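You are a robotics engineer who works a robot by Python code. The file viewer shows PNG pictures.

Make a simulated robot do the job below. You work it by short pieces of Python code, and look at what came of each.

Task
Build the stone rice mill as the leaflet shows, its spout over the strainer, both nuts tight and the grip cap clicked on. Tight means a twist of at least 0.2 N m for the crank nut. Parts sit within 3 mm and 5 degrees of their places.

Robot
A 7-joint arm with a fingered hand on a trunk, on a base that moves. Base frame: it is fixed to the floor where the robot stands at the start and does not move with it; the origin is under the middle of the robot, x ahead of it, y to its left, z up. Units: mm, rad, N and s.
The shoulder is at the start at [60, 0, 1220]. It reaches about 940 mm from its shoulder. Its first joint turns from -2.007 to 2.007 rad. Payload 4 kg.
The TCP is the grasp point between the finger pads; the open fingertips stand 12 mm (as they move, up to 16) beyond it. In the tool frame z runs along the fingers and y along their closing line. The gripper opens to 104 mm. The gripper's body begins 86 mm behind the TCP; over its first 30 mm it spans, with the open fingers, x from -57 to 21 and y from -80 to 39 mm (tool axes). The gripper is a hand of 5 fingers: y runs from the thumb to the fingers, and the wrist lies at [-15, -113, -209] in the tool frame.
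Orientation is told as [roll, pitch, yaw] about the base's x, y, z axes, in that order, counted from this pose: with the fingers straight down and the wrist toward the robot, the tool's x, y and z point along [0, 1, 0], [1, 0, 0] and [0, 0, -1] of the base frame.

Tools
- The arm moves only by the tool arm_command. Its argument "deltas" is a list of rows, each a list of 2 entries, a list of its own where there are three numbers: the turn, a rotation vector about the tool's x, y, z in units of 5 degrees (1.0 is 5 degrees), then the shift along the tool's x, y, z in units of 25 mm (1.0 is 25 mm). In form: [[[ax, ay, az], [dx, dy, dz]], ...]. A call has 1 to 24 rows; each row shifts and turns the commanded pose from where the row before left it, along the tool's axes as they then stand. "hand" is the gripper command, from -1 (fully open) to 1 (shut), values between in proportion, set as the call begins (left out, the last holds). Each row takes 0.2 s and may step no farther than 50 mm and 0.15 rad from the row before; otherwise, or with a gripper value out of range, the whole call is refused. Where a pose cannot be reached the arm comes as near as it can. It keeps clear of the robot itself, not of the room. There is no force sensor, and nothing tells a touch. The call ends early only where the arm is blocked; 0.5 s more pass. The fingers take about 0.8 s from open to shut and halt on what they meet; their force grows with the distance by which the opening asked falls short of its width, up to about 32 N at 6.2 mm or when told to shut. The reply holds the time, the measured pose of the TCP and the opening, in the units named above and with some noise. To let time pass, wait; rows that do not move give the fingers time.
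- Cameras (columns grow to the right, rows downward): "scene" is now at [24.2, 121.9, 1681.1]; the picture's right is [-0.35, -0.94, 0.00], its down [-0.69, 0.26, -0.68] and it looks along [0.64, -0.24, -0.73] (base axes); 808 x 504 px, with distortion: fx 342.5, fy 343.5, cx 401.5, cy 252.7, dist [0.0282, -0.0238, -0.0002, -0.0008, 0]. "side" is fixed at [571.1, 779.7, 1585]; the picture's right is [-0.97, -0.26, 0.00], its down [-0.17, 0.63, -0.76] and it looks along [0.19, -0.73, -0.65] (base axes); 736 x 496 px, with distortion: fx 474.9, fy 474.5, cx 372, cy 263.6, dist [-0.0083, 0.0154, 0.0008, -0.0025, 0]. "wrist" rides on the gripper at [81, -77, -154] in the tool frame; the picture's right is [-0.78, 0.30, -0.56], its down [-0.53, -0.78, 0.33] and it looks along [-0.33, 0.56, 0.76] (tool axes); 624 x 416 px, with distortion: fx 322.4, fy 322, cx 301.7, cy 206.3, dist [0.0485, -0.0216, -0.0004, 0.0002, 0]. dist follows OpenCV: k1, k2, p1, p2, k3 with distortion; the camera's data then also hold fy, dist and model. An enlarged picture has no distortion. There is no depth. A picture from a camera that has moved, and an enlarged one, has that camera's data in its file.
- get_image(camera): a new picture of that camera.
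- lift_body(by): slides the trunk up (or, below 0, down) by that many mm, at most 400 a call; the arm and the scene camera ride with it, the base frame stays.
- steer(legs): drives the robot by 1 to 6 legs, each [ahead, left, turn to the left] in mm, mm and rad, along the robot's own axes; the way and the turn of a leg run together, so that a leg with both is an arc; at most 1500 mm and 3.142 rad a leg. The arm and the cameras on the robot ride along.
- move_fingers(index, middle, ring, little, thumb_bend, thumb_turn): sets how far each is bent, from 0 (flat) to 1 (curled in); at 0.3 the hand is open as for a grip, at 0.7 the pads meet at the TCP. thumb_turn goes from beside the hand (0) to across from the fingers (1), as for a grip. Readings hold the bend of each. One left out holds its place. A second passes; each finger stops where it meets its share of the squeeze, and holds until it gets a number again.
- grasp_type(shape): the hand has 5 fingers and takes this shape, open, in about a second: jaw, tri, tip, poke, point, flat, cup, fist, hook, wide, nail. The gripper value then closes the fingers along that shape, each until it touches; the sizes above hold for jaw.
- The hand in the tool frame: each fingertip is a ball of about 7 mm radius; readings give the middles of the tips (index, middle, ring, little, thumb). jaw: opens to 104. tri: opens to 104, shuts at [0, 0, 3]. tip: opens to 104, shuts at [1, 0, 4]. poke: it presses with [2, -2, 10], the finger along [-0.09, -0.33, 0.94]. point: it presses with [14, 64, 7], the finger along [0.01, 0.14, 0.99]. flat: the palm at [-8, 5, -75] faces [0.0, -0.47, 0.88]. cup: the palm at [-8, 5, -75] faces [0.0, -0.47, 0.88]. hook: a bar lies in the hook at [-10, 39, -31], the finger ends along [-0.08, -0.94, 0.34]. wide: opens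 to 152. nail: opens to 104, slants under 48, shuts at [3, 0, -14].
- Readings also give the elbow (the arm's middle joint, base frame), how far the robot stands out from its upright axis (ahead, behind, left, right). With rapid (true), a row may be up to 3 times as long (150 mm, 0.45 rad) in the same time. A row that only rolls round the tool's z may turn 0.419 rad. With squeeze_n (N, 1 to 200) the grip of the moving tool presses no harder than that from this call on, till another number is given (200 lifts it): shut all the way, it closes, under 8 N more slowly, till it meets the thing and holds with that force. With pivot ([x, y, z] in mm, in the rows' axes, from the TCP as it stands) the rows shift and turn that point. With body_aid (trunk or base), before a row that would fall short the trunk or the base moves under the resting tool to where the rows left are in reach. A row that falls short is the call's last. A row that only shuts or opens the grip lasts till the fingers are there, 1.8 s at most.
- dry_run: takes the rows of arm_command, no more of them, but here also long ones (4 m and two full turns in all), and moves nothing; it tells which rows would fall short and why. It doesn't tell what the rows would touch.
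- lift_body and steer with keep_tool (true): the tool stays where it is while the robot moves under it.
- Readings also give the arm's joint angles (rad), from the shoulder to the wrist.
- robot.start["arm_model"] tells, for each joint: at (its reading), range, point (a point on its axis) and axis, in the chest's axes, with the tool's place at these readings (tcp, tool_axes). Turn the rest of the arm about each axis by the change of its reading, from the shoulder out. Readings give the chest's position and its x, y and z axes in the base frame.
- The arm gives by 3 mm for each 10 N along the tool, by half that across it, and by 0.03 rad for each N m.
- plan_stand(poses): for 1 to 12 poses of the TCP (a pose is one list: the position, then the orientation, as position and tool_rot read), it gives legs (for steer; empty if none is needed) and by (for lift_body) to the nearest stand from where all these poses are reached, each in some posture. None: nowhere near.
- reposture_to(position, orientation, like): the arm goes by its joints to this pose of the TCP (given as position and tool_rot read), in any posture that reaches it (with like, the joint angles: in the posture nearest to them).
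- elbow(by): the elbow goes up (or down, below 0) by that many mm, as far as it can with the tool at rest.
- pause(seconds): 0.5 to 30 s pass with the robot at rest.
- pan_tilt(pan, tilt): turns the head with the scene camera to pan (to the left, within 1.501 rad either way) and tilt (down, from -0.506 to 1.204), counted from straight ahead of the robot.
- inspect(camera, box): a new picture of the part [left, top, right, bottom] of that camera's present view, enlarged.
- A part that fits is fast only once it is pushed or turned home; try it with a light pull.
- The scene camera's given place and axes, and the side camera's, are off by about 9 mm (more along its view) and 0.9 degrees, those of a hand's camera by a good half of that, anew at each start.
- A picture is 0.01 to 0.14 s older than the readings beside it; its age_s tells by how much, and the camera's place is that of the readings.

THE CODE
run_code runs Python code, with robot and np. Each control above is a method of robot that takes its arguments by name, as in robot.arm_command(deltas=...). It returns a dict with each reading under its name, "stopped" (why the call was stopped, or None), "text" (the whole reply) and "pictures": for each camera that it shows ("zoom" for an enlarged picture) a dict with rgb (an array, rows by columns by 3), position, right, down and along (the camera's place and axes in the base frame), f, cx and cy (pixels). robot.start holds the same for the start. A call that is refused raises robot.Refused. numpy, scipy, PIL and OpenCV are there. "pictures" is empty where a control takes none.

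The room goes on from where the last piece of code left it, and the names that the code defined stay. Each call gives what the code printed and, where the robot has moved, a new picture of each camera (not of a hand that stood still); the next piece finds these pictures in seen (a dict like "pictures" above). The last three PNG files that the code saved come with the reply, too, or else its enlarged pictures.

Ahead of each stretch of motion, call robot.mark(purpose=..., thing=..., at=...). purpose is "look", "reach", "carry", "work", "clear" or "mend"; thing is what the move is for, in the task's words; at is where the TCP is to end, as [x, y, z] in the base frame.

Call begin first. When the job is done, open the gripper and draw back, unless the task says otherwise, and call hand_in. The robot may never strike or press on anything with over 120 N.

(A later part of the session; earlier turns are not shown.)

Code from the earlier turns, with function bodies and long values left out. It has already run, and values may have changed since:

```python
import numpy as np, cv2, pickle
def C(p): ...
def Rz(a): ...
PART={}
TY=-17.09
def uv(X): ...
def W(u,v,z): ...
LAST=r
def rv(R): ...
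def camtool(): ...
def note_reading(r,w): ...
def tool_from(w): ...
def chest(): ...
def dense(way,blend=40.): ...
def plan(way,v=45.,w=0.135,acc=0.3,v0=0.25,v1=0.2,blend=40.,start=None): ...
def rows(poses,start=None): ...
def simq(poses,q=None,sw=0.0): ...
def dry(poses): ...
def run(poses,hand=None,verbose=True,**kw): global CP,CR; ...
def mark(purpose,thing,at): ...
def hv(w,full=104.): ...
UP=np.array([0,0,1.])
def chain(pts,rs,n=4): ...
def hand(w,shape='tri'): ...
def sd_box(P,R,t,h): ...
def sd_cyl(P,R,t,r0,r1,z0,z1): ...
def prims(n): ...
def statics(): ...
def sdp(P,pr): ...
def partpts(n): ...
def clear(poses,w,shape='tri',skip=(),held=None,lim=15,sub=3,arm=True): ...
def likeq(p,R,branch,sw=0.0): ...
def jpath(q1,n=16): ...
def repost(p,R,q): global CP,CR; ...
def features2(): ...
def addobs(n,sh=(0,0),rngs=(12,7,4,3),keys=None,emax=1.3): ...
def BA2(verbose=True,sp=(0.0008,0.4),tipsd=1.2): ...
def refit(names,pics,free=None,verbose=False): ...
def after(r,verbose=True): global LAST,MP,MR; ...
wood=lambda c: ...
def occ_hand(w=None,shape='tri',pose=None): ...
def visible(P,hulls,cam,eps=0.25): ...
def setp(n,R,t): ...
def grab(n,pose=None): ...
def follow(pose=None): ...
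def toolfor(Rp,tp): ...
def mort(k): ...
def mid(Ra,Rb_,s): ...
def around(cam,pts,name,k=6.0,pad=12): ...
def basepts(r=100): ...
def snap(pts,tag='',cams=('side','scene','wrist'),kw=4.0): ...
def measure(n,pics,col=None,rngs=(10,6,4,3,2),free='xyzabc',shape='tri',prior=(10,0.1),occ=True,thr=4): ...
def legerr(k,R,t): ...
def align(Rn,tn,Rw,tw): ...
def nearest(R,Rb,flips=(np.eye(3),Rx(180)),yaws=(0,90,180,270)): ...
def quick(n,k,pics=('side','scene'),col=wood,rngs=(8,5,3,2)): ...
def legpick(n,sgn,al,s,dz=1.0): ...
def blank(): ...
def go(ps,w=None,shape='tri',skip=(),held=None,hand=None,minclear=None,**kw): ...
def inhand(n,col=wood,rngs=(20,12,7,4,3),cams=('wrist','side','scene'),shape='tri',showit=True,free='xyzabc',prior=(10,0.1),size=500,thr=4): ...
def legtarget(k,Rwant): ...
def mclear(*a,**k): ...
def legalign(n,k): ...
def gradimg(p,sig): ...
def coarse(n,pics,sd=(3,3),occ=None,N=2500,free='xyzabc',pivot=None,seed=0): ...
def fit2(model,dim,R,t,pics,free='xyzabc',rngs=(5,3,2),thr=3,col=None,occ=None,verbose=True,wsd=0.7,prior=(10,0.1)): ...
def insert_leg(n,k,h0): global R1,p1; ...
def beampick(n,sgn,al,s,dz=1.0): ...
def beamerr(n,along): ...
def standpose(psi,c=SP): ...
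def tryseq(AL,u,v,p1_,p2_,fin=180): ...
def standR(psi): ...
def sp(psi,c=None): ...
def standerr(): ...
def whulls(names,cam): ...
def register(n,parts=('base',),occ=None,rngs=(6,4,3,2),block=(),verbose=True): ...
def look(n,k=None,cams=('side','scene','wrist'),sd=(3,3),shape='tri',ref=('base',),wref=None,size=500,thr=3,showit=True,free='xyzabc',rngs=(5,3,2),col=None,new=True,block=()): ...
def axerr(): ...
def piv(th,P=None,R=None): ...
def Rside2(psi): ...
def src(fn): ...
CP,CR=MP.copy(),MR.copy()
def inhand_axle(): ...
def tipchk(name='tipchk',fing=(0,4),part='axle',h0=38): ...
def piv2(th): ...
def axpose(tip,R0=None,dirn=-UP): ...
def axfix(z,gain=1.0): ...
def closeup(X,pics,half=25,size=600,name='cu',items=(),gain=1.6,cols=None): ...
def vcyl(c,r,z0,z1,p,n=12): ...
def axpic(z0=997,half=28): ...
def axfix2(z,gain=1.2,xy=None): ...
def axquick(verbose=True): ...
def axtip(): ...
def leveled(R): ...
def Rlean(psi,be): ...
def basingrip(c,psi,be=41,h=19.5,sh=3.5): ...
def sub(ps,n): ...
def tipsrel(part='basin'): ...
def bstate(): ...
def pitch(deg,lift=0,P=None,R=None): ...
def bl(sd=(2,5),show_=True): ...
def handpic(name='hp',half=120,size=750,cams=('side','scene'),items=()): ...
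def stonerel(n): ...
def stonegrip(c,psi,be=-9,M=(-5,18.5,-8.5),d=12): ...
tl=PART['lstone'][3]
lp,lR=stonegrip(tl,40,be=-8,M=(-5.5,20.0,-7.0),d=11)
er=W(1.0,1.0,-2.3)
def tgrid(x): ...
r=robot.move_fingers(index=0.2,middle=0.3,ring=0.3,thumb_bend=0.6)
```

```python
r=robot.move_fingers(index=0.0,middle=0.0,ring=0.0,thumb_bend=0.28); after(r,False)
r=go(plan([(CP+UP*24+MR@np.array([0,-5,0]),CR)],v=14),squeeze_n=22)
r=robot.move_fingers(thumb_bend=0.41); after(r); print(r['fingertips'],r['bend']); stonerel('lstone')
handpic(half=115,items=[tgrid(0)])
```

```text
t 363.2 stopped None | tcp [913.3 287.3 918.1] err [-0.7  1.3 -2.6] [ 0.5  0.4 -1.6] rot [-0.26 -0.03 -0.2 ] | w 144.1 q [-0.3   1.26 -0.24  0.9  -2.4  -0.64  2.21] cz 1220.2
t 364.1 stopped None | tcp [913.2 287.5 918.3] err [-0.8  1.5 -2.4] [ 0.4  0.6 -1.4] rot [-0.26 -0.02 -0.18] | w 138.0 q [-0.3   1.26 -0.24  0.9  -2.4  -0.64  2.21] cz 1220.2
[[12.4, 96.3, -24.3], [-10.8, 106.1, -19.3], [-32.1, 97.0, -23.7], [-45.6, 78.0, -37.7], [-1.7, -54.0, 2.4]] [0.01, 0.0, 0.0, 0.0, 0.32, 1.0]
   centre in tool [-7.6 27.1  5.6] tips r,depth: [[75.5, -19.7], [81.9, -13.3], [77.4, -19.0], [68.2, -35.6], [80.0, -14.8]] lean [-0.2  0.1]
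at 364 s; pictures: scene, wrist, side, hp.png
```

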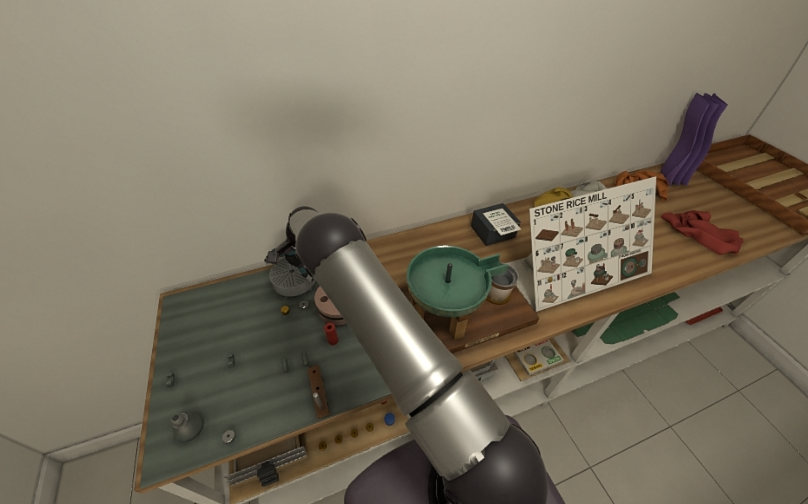

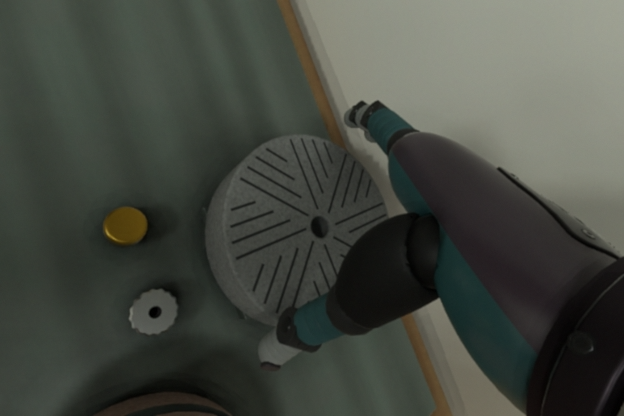

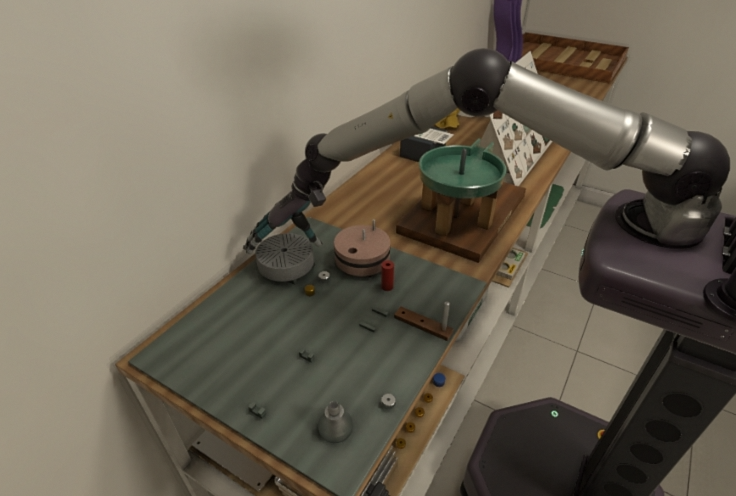

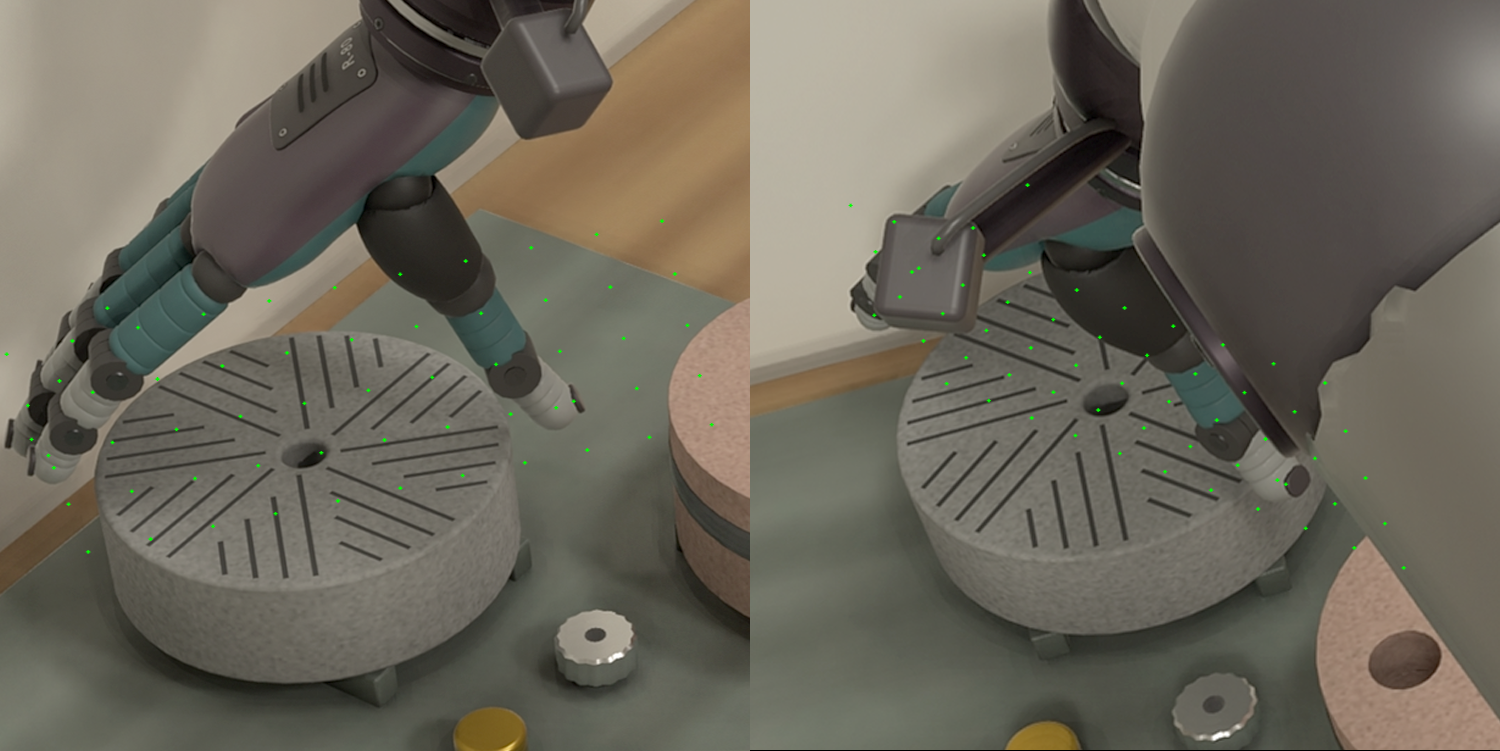

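```python
r=robot.move_fingers(index=0.06,middle=0.11,ring=0.10,thumb_bend=0.22); after(r); print(r['fingertips'],r['bend'])
tl=PART['lstone'][3]; lR=Rlean(40,-4); T_=np.array(r['fingertips'])
yc=min(T_[1,1]-72.0,T_[2,1]-np.sqrt(72**2-(T_[2,0]+5.5)**2)); print('yc',yc)
lp=tl-lR@np.array([-5.5,yc,-20.0]); L=(T_@lR.T+lp-tl); print(np.c_[np.hypot(L[:,0],L[:,1]),-L[:,2]].round(1).tolist())
handpic(half=115,items=[tgrid(0)],cams=('side',),size=800)
```

```text
t 365.6 stopped None | tcp [916.  288.2 920.6] err [ 2.   2.2 -0.1] [ 1.7  3.3 -0.2] rot [-0.03 -0.52 -0.19] | w 142.5 q [-0.3   1.25 -0.23  0.9  -2.4  -0.63  2.21] cz 1220.2
[[11.3, 90.6, -16.7], [-11.1, 89.9, -6.3], [-31.6, 86.2, -12.9], [-45.6, 78.0, -37.7], [1.0, -65.4, -1.7]] [0.06, 0.12, 0.1, 0.0, 0.29, 0.98]
yc 17.900000000000006
[[74.2, 8.4], [71.1, 18.7], [72.5, 11.8], [73.2, -13.5], [84.6, 12.4]]
at 366 s; pictures: scene, wrist, side, hp.png
```

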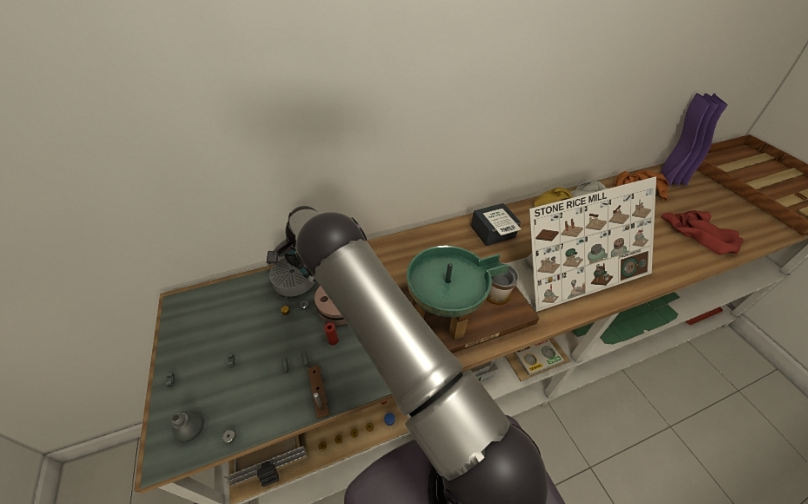

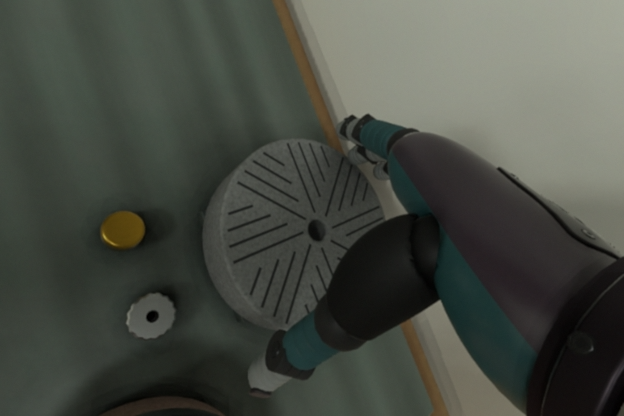

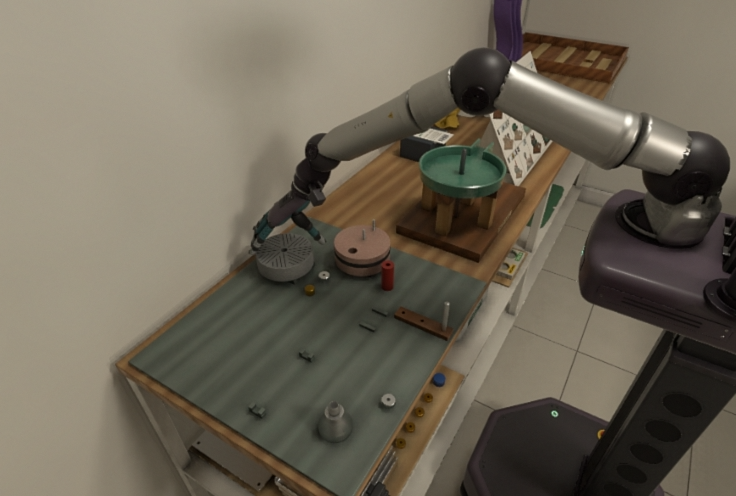

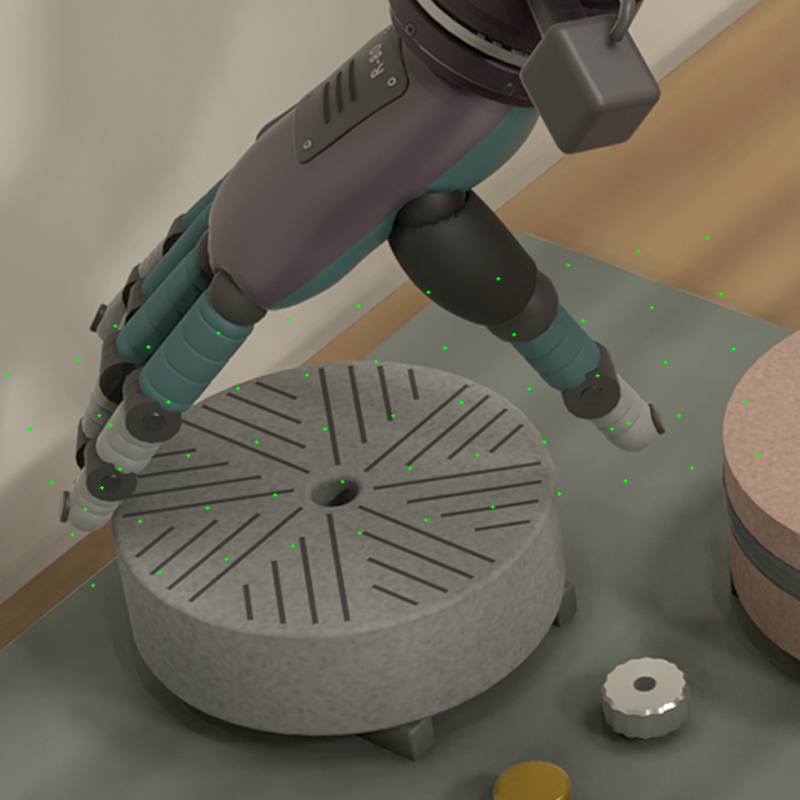

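```python
import inspect as _i
print(LAST['text'][:2500])
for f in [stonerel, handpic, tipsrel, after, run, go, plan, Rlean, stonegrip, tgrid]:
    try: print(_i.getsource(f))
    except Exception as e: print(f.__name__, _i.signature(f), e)
print(lp, uv(lp), uv(MP), uv(CP))
```

```text
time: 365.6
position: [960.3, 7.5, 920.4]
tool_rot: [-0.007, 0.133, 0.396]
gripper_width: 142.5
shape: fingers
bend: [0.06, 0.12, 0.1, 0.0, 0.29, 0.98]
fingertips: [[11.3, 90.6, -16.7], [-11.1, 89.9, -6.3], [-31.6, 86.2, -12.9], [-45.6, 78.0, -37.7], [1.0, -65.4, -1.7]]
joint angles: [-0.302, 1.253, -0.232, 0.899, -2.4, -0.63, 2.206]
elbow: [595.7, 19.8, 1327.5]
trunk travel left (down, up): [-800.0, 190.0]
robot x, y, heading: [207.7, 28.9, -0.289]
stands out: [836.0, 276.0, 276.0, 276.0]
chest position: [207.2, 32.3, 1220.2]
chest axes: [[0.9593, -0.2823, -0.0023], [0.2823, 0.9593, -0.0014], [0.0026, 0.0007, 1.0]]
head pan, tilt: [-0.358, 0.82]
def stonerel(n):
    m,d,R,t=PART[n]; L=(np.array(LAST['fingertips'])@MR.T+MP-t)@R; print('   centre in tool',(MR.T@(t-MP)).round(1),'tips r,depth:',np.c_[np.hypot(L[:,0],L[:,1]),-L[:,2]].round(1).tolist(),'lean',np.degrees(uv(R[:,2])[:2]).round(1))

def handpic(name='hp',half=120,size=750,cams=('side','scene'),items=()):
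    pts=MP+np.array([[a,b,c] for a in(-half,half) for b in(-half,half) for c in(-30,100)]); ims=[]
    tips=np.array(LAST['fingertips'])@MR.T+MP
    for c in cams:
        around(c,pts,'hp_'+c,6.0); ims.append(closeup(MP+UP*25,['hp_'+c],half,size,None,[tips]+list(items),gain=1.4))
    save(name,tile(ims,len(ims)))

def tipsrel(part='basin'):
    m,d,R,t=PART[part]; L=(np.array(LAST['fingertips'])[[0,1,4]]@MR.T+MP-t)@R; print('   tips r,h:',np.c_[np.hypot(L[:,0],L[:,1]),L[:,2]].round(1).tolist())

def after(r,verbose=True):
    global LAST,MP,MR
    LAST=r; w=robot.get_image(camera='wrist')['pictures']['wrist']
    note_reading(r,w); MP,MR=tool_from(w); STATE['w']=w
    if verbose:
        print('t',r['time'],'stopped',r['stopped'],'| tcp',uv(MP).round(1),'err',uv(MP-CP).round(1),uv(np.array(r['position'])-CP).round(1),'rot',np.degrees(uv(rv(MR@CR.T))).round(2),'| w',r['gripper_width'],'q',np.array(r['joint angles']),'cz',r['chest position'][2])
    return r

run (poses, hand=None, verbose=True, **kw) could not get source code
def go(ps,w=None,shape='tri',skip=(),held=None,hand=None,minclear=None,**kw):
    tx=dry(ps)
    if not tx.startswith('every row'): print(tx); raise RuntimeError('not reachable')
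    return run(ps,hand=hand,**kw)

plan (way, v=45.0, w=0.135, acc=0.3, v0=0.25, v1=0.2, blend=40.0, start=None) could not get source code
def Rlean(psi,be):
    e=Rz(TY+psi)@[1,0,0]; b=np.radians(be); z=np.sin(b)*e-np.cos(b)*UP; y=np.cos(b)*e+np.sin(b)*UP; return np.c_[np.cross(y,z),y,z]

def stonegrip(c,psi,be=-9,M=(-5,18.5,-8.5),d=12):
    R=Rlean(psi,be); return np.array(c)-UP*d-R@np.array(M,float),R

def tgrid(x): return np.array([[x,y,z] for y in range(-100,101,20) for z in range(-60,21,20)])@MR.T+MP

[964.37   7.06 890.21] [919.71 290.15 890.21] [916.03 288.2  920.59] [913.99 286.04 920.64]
at 366 s; pictures: none, as the robot has not moved
```

```python
stonerel('lstone'); handpic()
p=robot.get_image(camera='wrist')['pictures']['wrist']
from PIL import Image
Image.fromarray(p['rgb']).resize((1248,832)).save('w.png')
p=robot.get_image(camera='side')['pictures']['side']
Image.fromarray(p['rgb']).resize((1472,992)).save('s.png')
print(robot.start['text'][:3000])
```

```text
centre in tool [-6.2 24.7  8.5] tips r,depth: [[70.9, -16.1], [66.8, -6.0], [68.7, -13.0], [70.9, -38.8], [88.2, -22.2]] lean [-0.2  0.1]
time: 0.0
position: [430.6, -210.4, 1118.8]
tool_rot: [-0.001, 0.0, 0.0]
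gripper_width: 103.5
shape: jaw
bend: [0.3, 0.3, 0.3, 0.3, 0.3, 0.97]
fingertips: [[6.5, 58.7, 3.6], [-11.0, 58.4, 4.0], [-27.7, 58.7, 0.0], [-42.6, 56.9, -19.4], [0.1, -58.7, 2.4]]
joint angles: [0.721, 0.229, -0.002, 2.07, 0.934, 0.518, -1.477]
elbow: [120.9, -49.3, 1560.5]
trunk travel left (down, up): [-800.0, 190.0]
robot x, y, heading: [-1.8, 3.0, 0.0]
stands out: [506.0, 276.0, 276.0, 276.0]
chest position: [0.3, 1.1, 1219.3]
chest axes: [[1.0, 0.0, -0.0008], [0.0, 1.0, 0.0], [0.0008, 0.0, 1.0]]
head pan, tilt: [-0.358, 0.82]
at 366 s; pictures: hp.png, w.png, s.png
```

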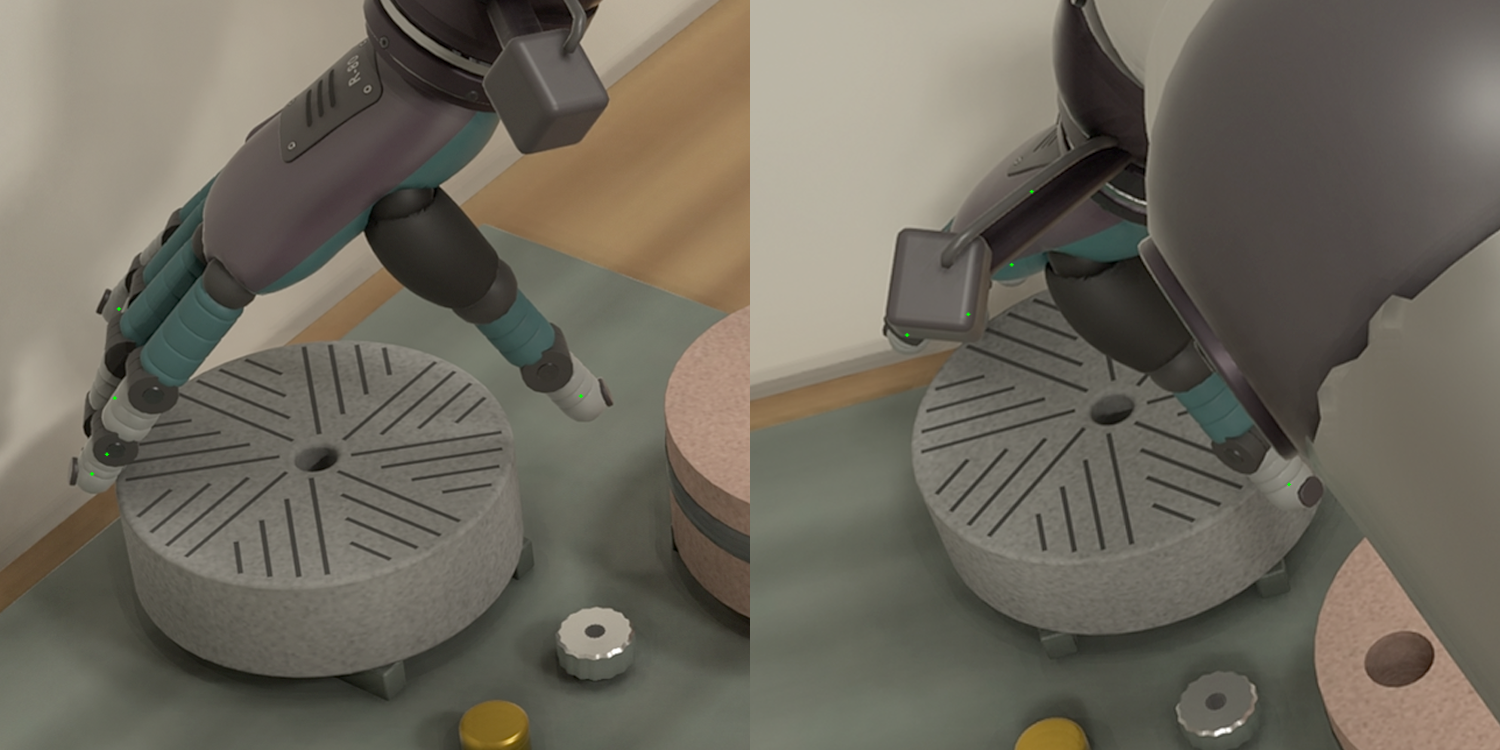

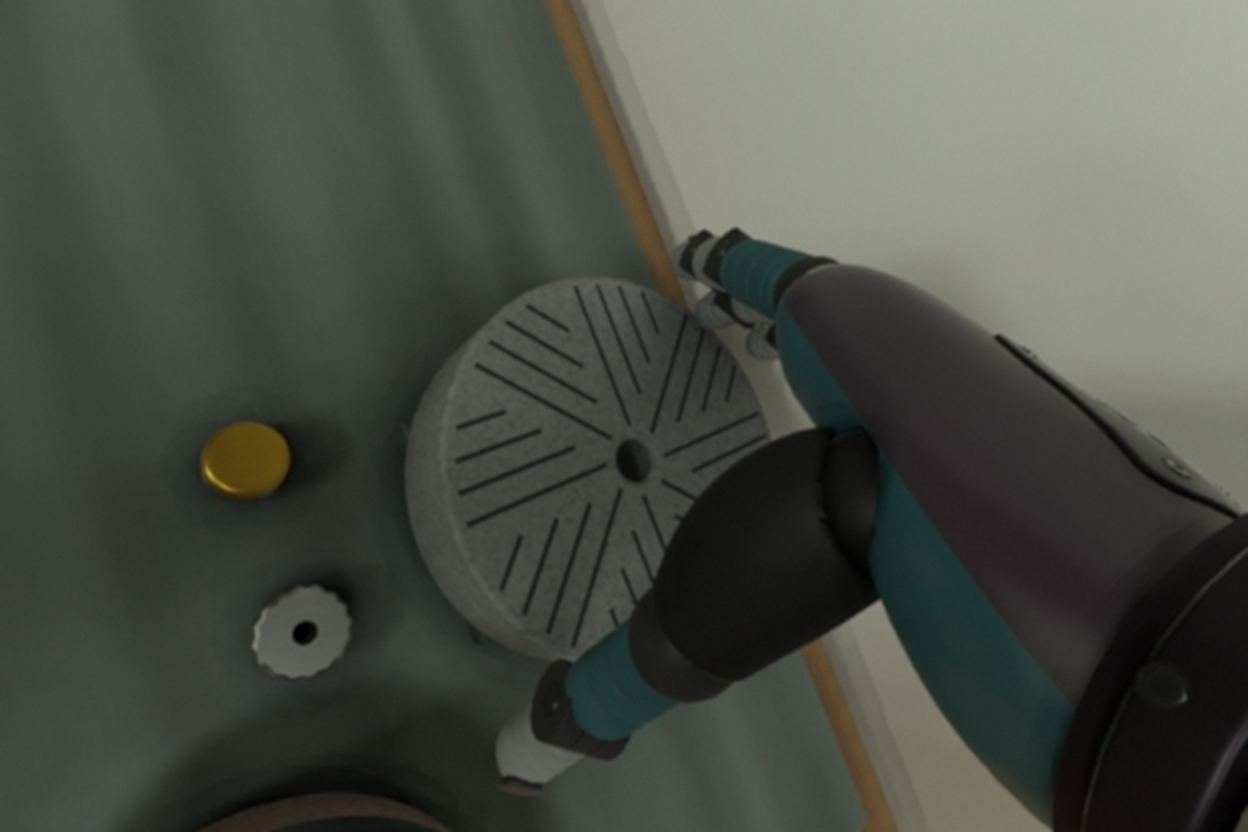

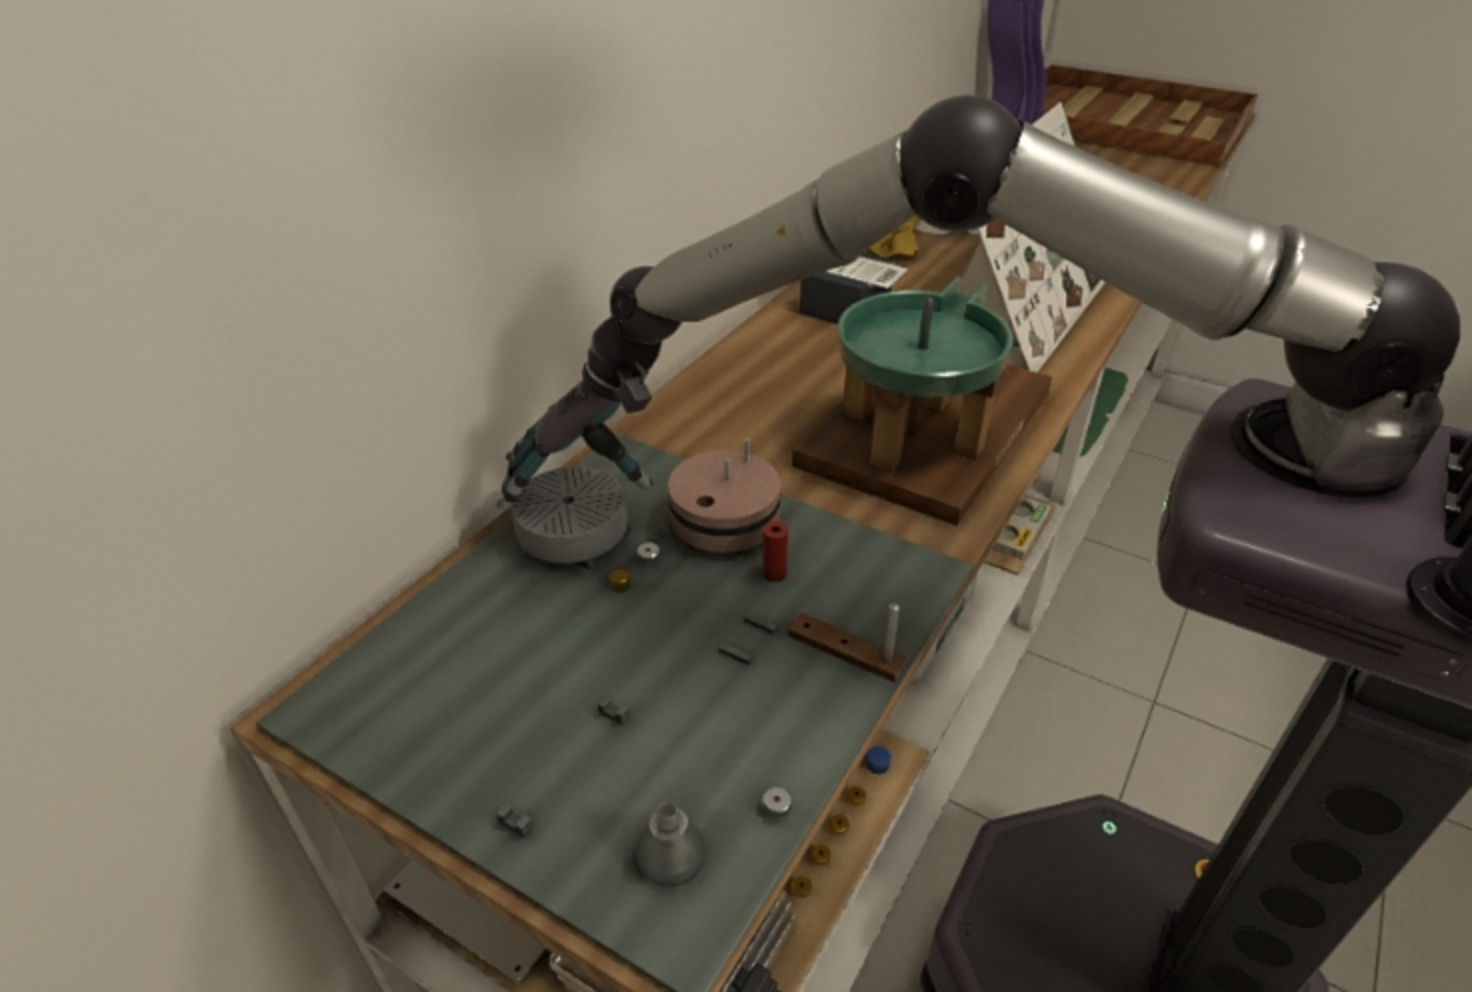

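```python
m,d,Rs,ts=PART['lstone']
tips=np.array(LAST['fingertips'])
def rd(p,R,tips=tips):
    L=(tips@R.T+p-ts)@Rs; return np.c_[np.hypot(L[:,0],L[:,1]),-L[:,2]].round(1).tolist()
print(rd(MP,MR)); print(rd(lp,lR))
e=Rz(TY+40)@[1,0,0]
err=W(0.5,1,-2.4)-W(0,0,0)
p1=lp+UP*30+e*2.5; p2=lp+e*1.0-UP*1.0
print(rd(p1,lR)); print(rd(p2,lR))
ps=plan([(p1-err,lR,4),(p2-err,lR)],v=12)
print(len(ps),dry(ps))
for p,R in ps: print(uv(p).round(1), rd(p+err,R)[1])
```

```text
[[70.9, -16.1], [66.8, -6.0], [68.7, -13.0], [70.9, -38.8], [88.2, -22.2]]
[[74.2, 8.4], [71.1, 18.8], [72.5, 12.0], [73.2, -13.2], [84.6, 12.3]]
[[76.7, -21.6], [73.6, -11.2], [74.9, -18.0], [75.4, -43.2], [82.1, -17.7]]
[[75.2, 9.4], [72.1, 19.8], [73.4, 13.0], [74.0, -12.2], [83.6, 13.3]]
6 every row is in reach
fingertips at the last pose, as now bent (base frame): [[1046.0, 52.0, 900.0], [1054.0, 32.0, 889.0], [1058.0, 12.0, 896.0], [1058.0, -4.0, 922.0], [905.0, -18.0, 895.0]]
[917.2 288.2 921.5] [68.8, -6.7]
[921.  290.6 919.6] [73.4, -8.1]
[920.7 290.4 910.2] [73.0, 1.2]
[920.3 290.1 901.4] [72.5, 10.1]
[920.1 289.9 895.2] [72.2, 16.3]
[920.  289.8 891.6] [72.1, 19.8]
at 366 s; pictures: scene, wrist, side
```

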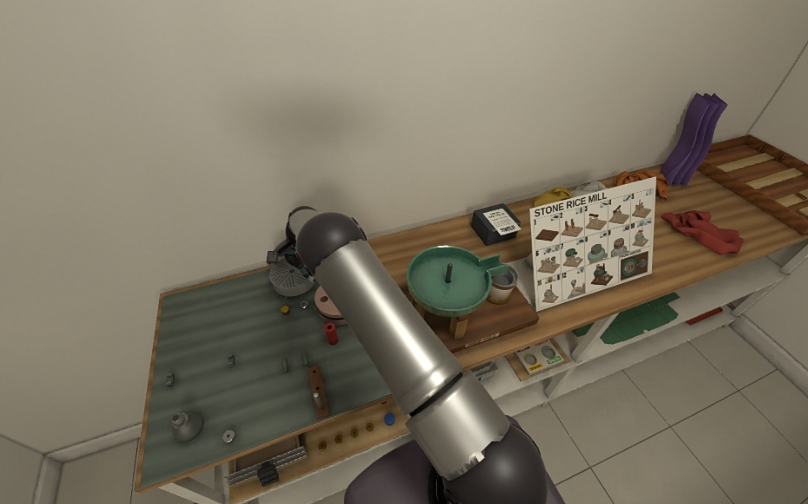

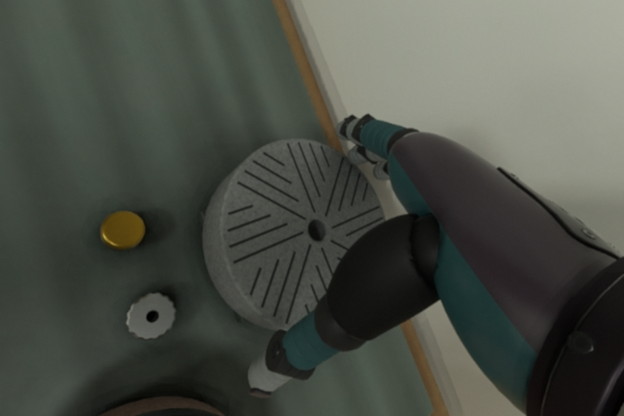

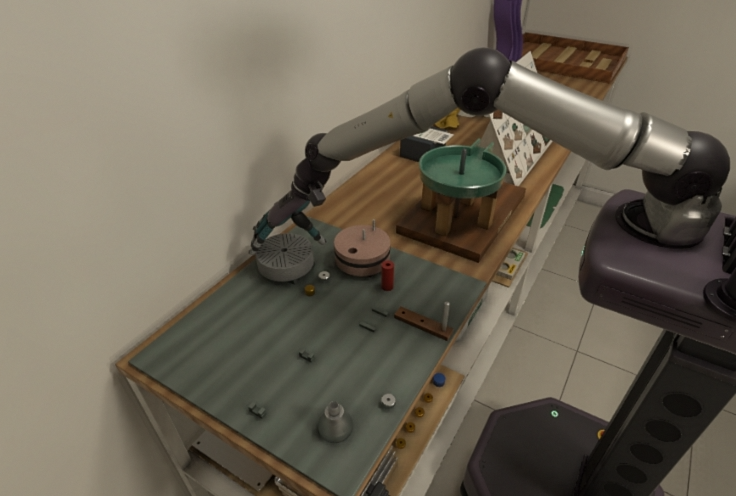

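```python
mark('reach','lower stone',ps[-1][0])
run(ps); stonerel('lstone'); print(LAST['bend'],LAST['fingertips']); handpic()
```

```text
t 367.5 stopped None | tcp [923.6 291.  892.3] err [3.7 1.2 0.6] [5.1 1.1 0.3] rot [ 0.15 -0.81 -0.16] | w 142.7 q [-0.24  1.3  -0.12  0.91 -2.36 -0.51  2.09] cz 1219.9
   centre in tool [ -3.7  14.7 -17.5] tips r,depth: [[77.5, 3.6], [76.2, 14.4], [76.4, 8.7], [76.8, -16.6], [81.0, 11.1]] lean [-0.2  0.1]
[0.05, 0.11, 0.1, 0.0, 0.29, 0.98] [[9.9, 91.1, -18.4], [-10.1, 91.3, -7.6], [-31.6, 86.2, -12.9], [-45.6, 78.0, -37.7], [1.0, -65.4, -1.7]]
at 367 s; pictures: scene, wrist, side, hp.png
```

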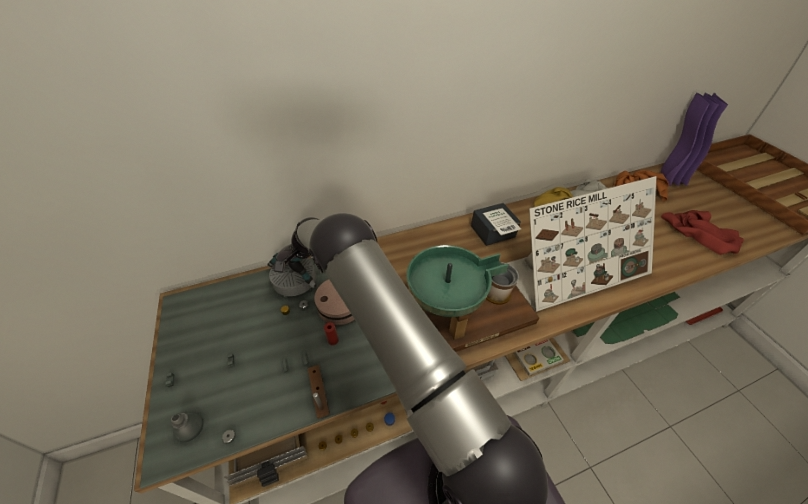

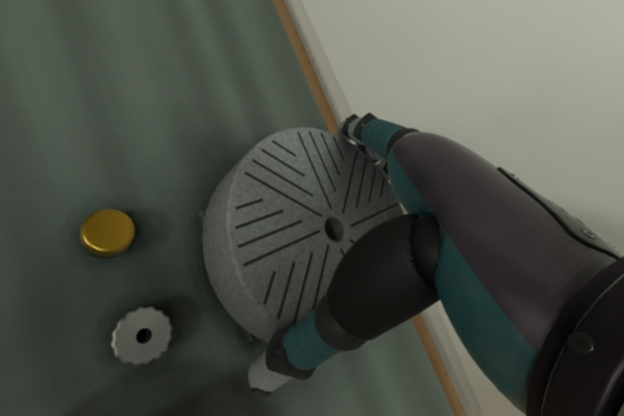

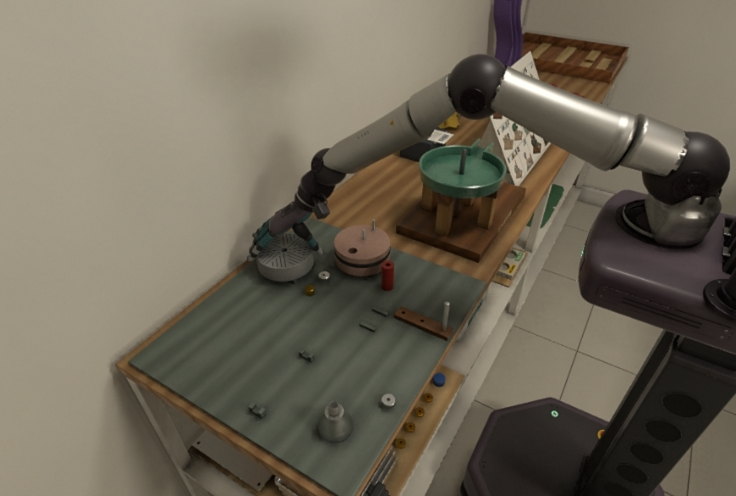

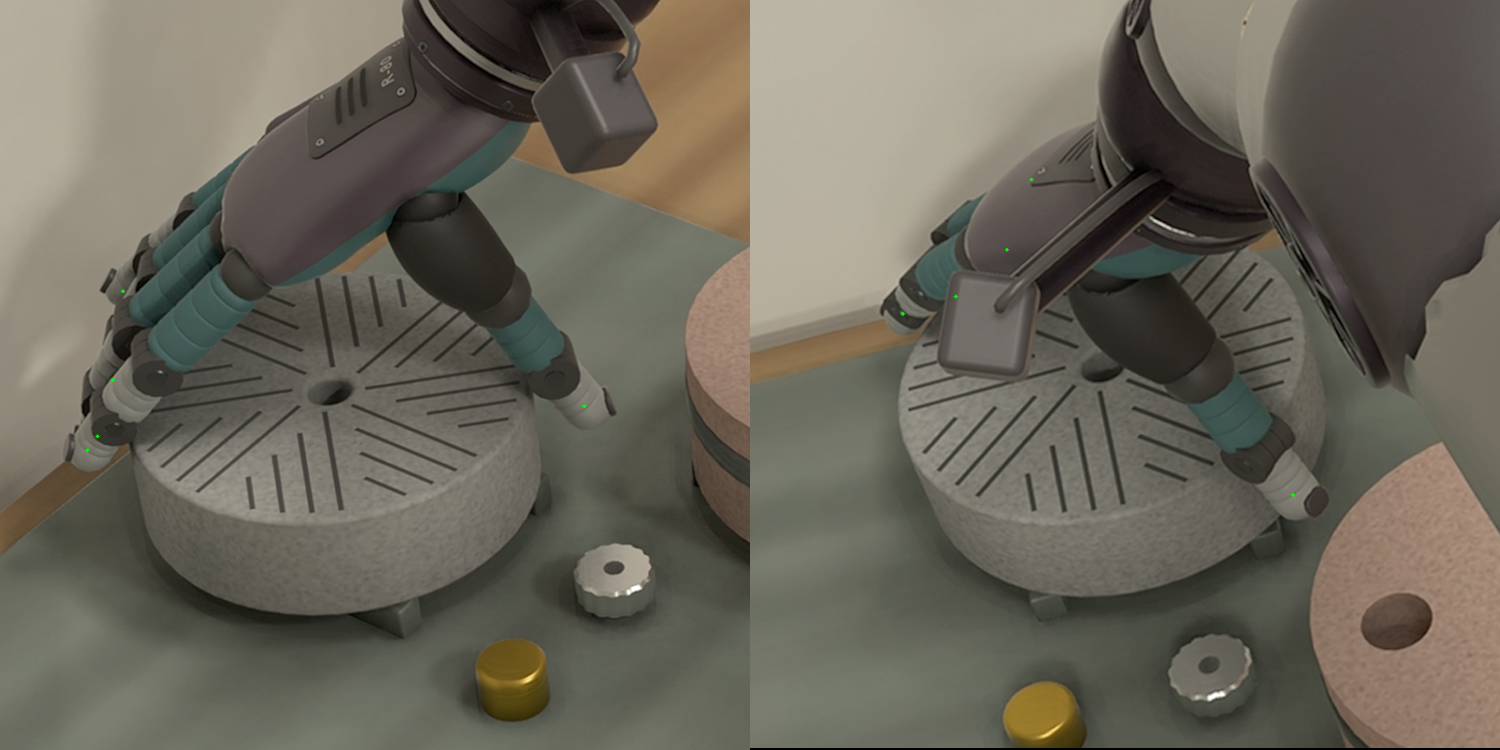

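```python
mark('reach','lower stone',CP)
after(robot.move_fingers(thumb_bend=0.6)); stonerel('lstone'); print(LAST['bend'],LAST['fingertips']); handpic()
```

```text
t 369.0 stopped None | tcp [922.7 286.9 895.9] err [ 2.7 -2.9  4.3] [ 3.4 -3.9  3.7] rot [-0.02 -0.38  0.2 ] | w 136.6 q [-0.24  1.3  -0.13  0.9  -2.37 -0.53  2.09] cz 1219.7
   centre in tool [ -1.3  18.2 -14.2] tips r,depth: [[76.2, -1.9], [75.7, 9.7], [75.7, 4.7], [75.6, -19.5], [75.3, 10.5]] lean [-0.2  0.1]
[0.01, 0.09, 0.09, 0.0, 0.03, 1.0] [[10.4, 93.2, -21.1], [-10.7, 93.8, -9.5], [-31.0, 87.9, -14.1], [-45.6, 78.0, -37.7], [5.4, -56.0, 1.3]]
at 369 s; pictures: scene, wrist, side, hp.png
```

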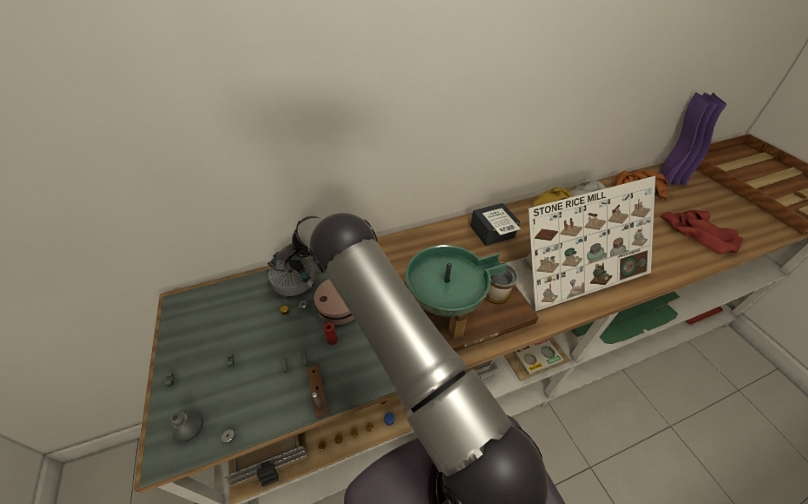

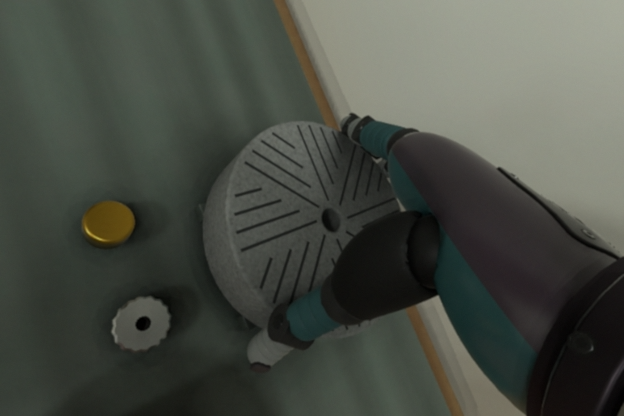

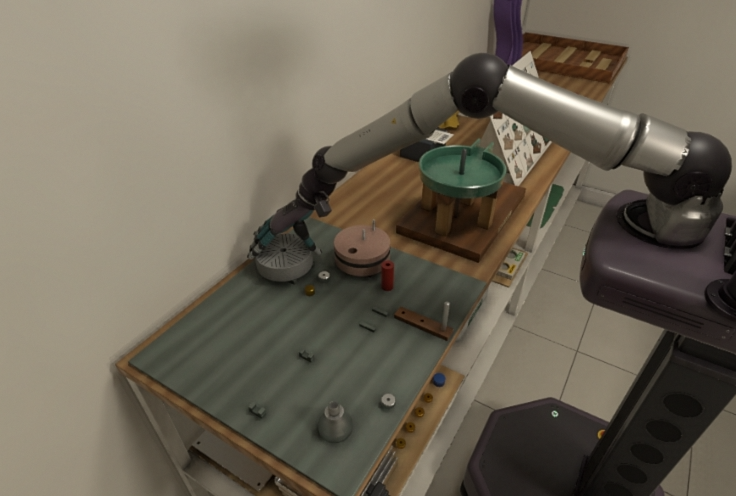

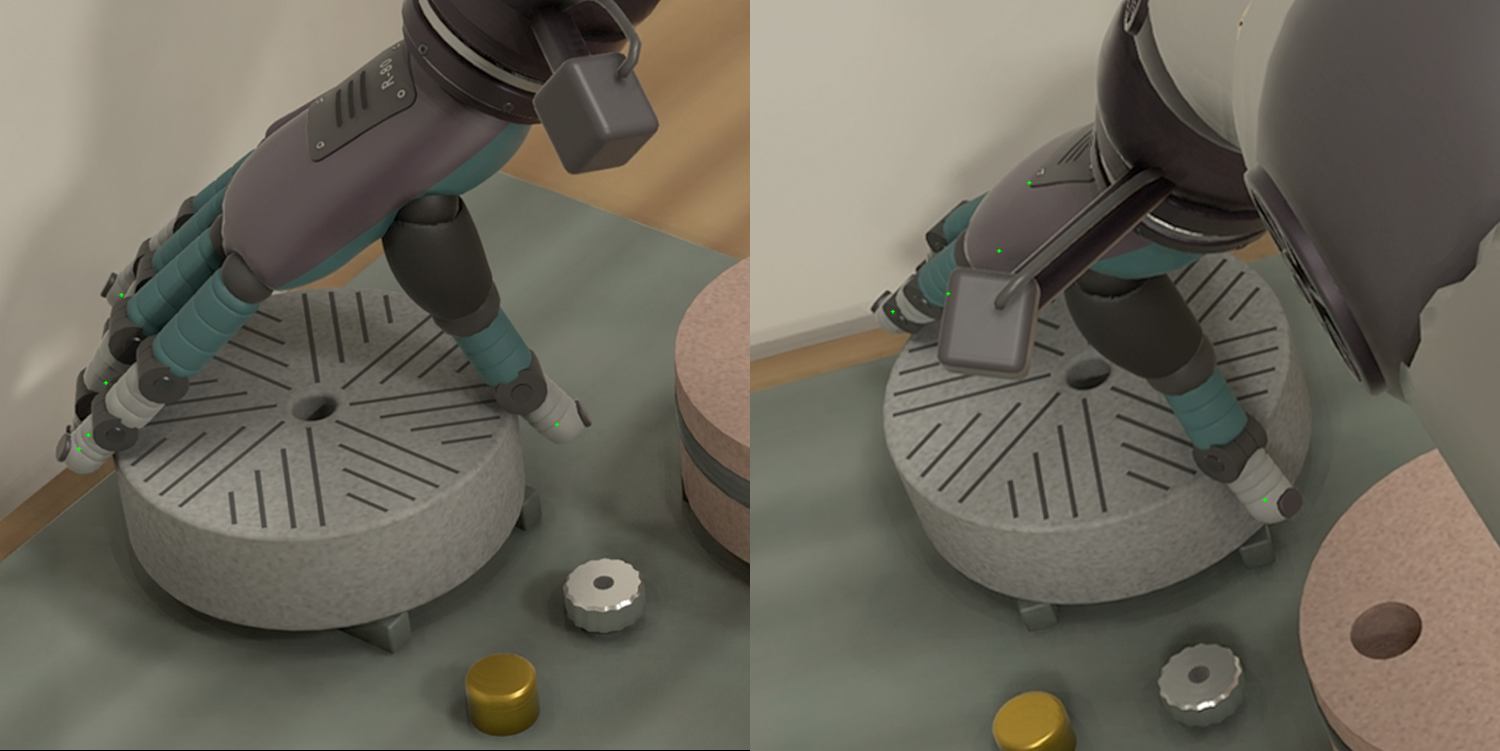

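```python
mark('carry','lower stone',CP+UP*15)
ps=plan([(CP+UP*15+W(1,-2,0)-W(0,0,0),CR)],v=5)
run(ps); stonerel('lstone'); print(LAST['bend'],LAST['fingertips']); handpic()
```

```text
t 370.7 stopped None | tcp [922.  285.9 906.5] err [ 1.1 -1.9 -0.2] [ 2.1 -0.6 -2.8] rot [-0.14 -0.1   0.03] | w 132.8 q [-0.25  1.27 -0.15  0.92 -2.37 -0.55  2.11] cz 1219.3
   centre in tool [-0.8 20.  -3.9] tips r,depth: [[78.9, -16.7], [75.5, 0.0], [73.7, -2.8], [75.2, -29.6], [68.6, 2.3]] lean [-0.2  0.1]
[0.0, 0.08, 0.1, 0.0, 0.14, 0.99] [[7.1, 97.1, -26.1], [-8.9, 94.8, -9.2], [-35.4, 84.7, -11.3], [-45.6, 78.0, -37.7], [7.9, -47.8, 3.3]]
at 371 s; pictures: scene, wrist, side, hp.png
```

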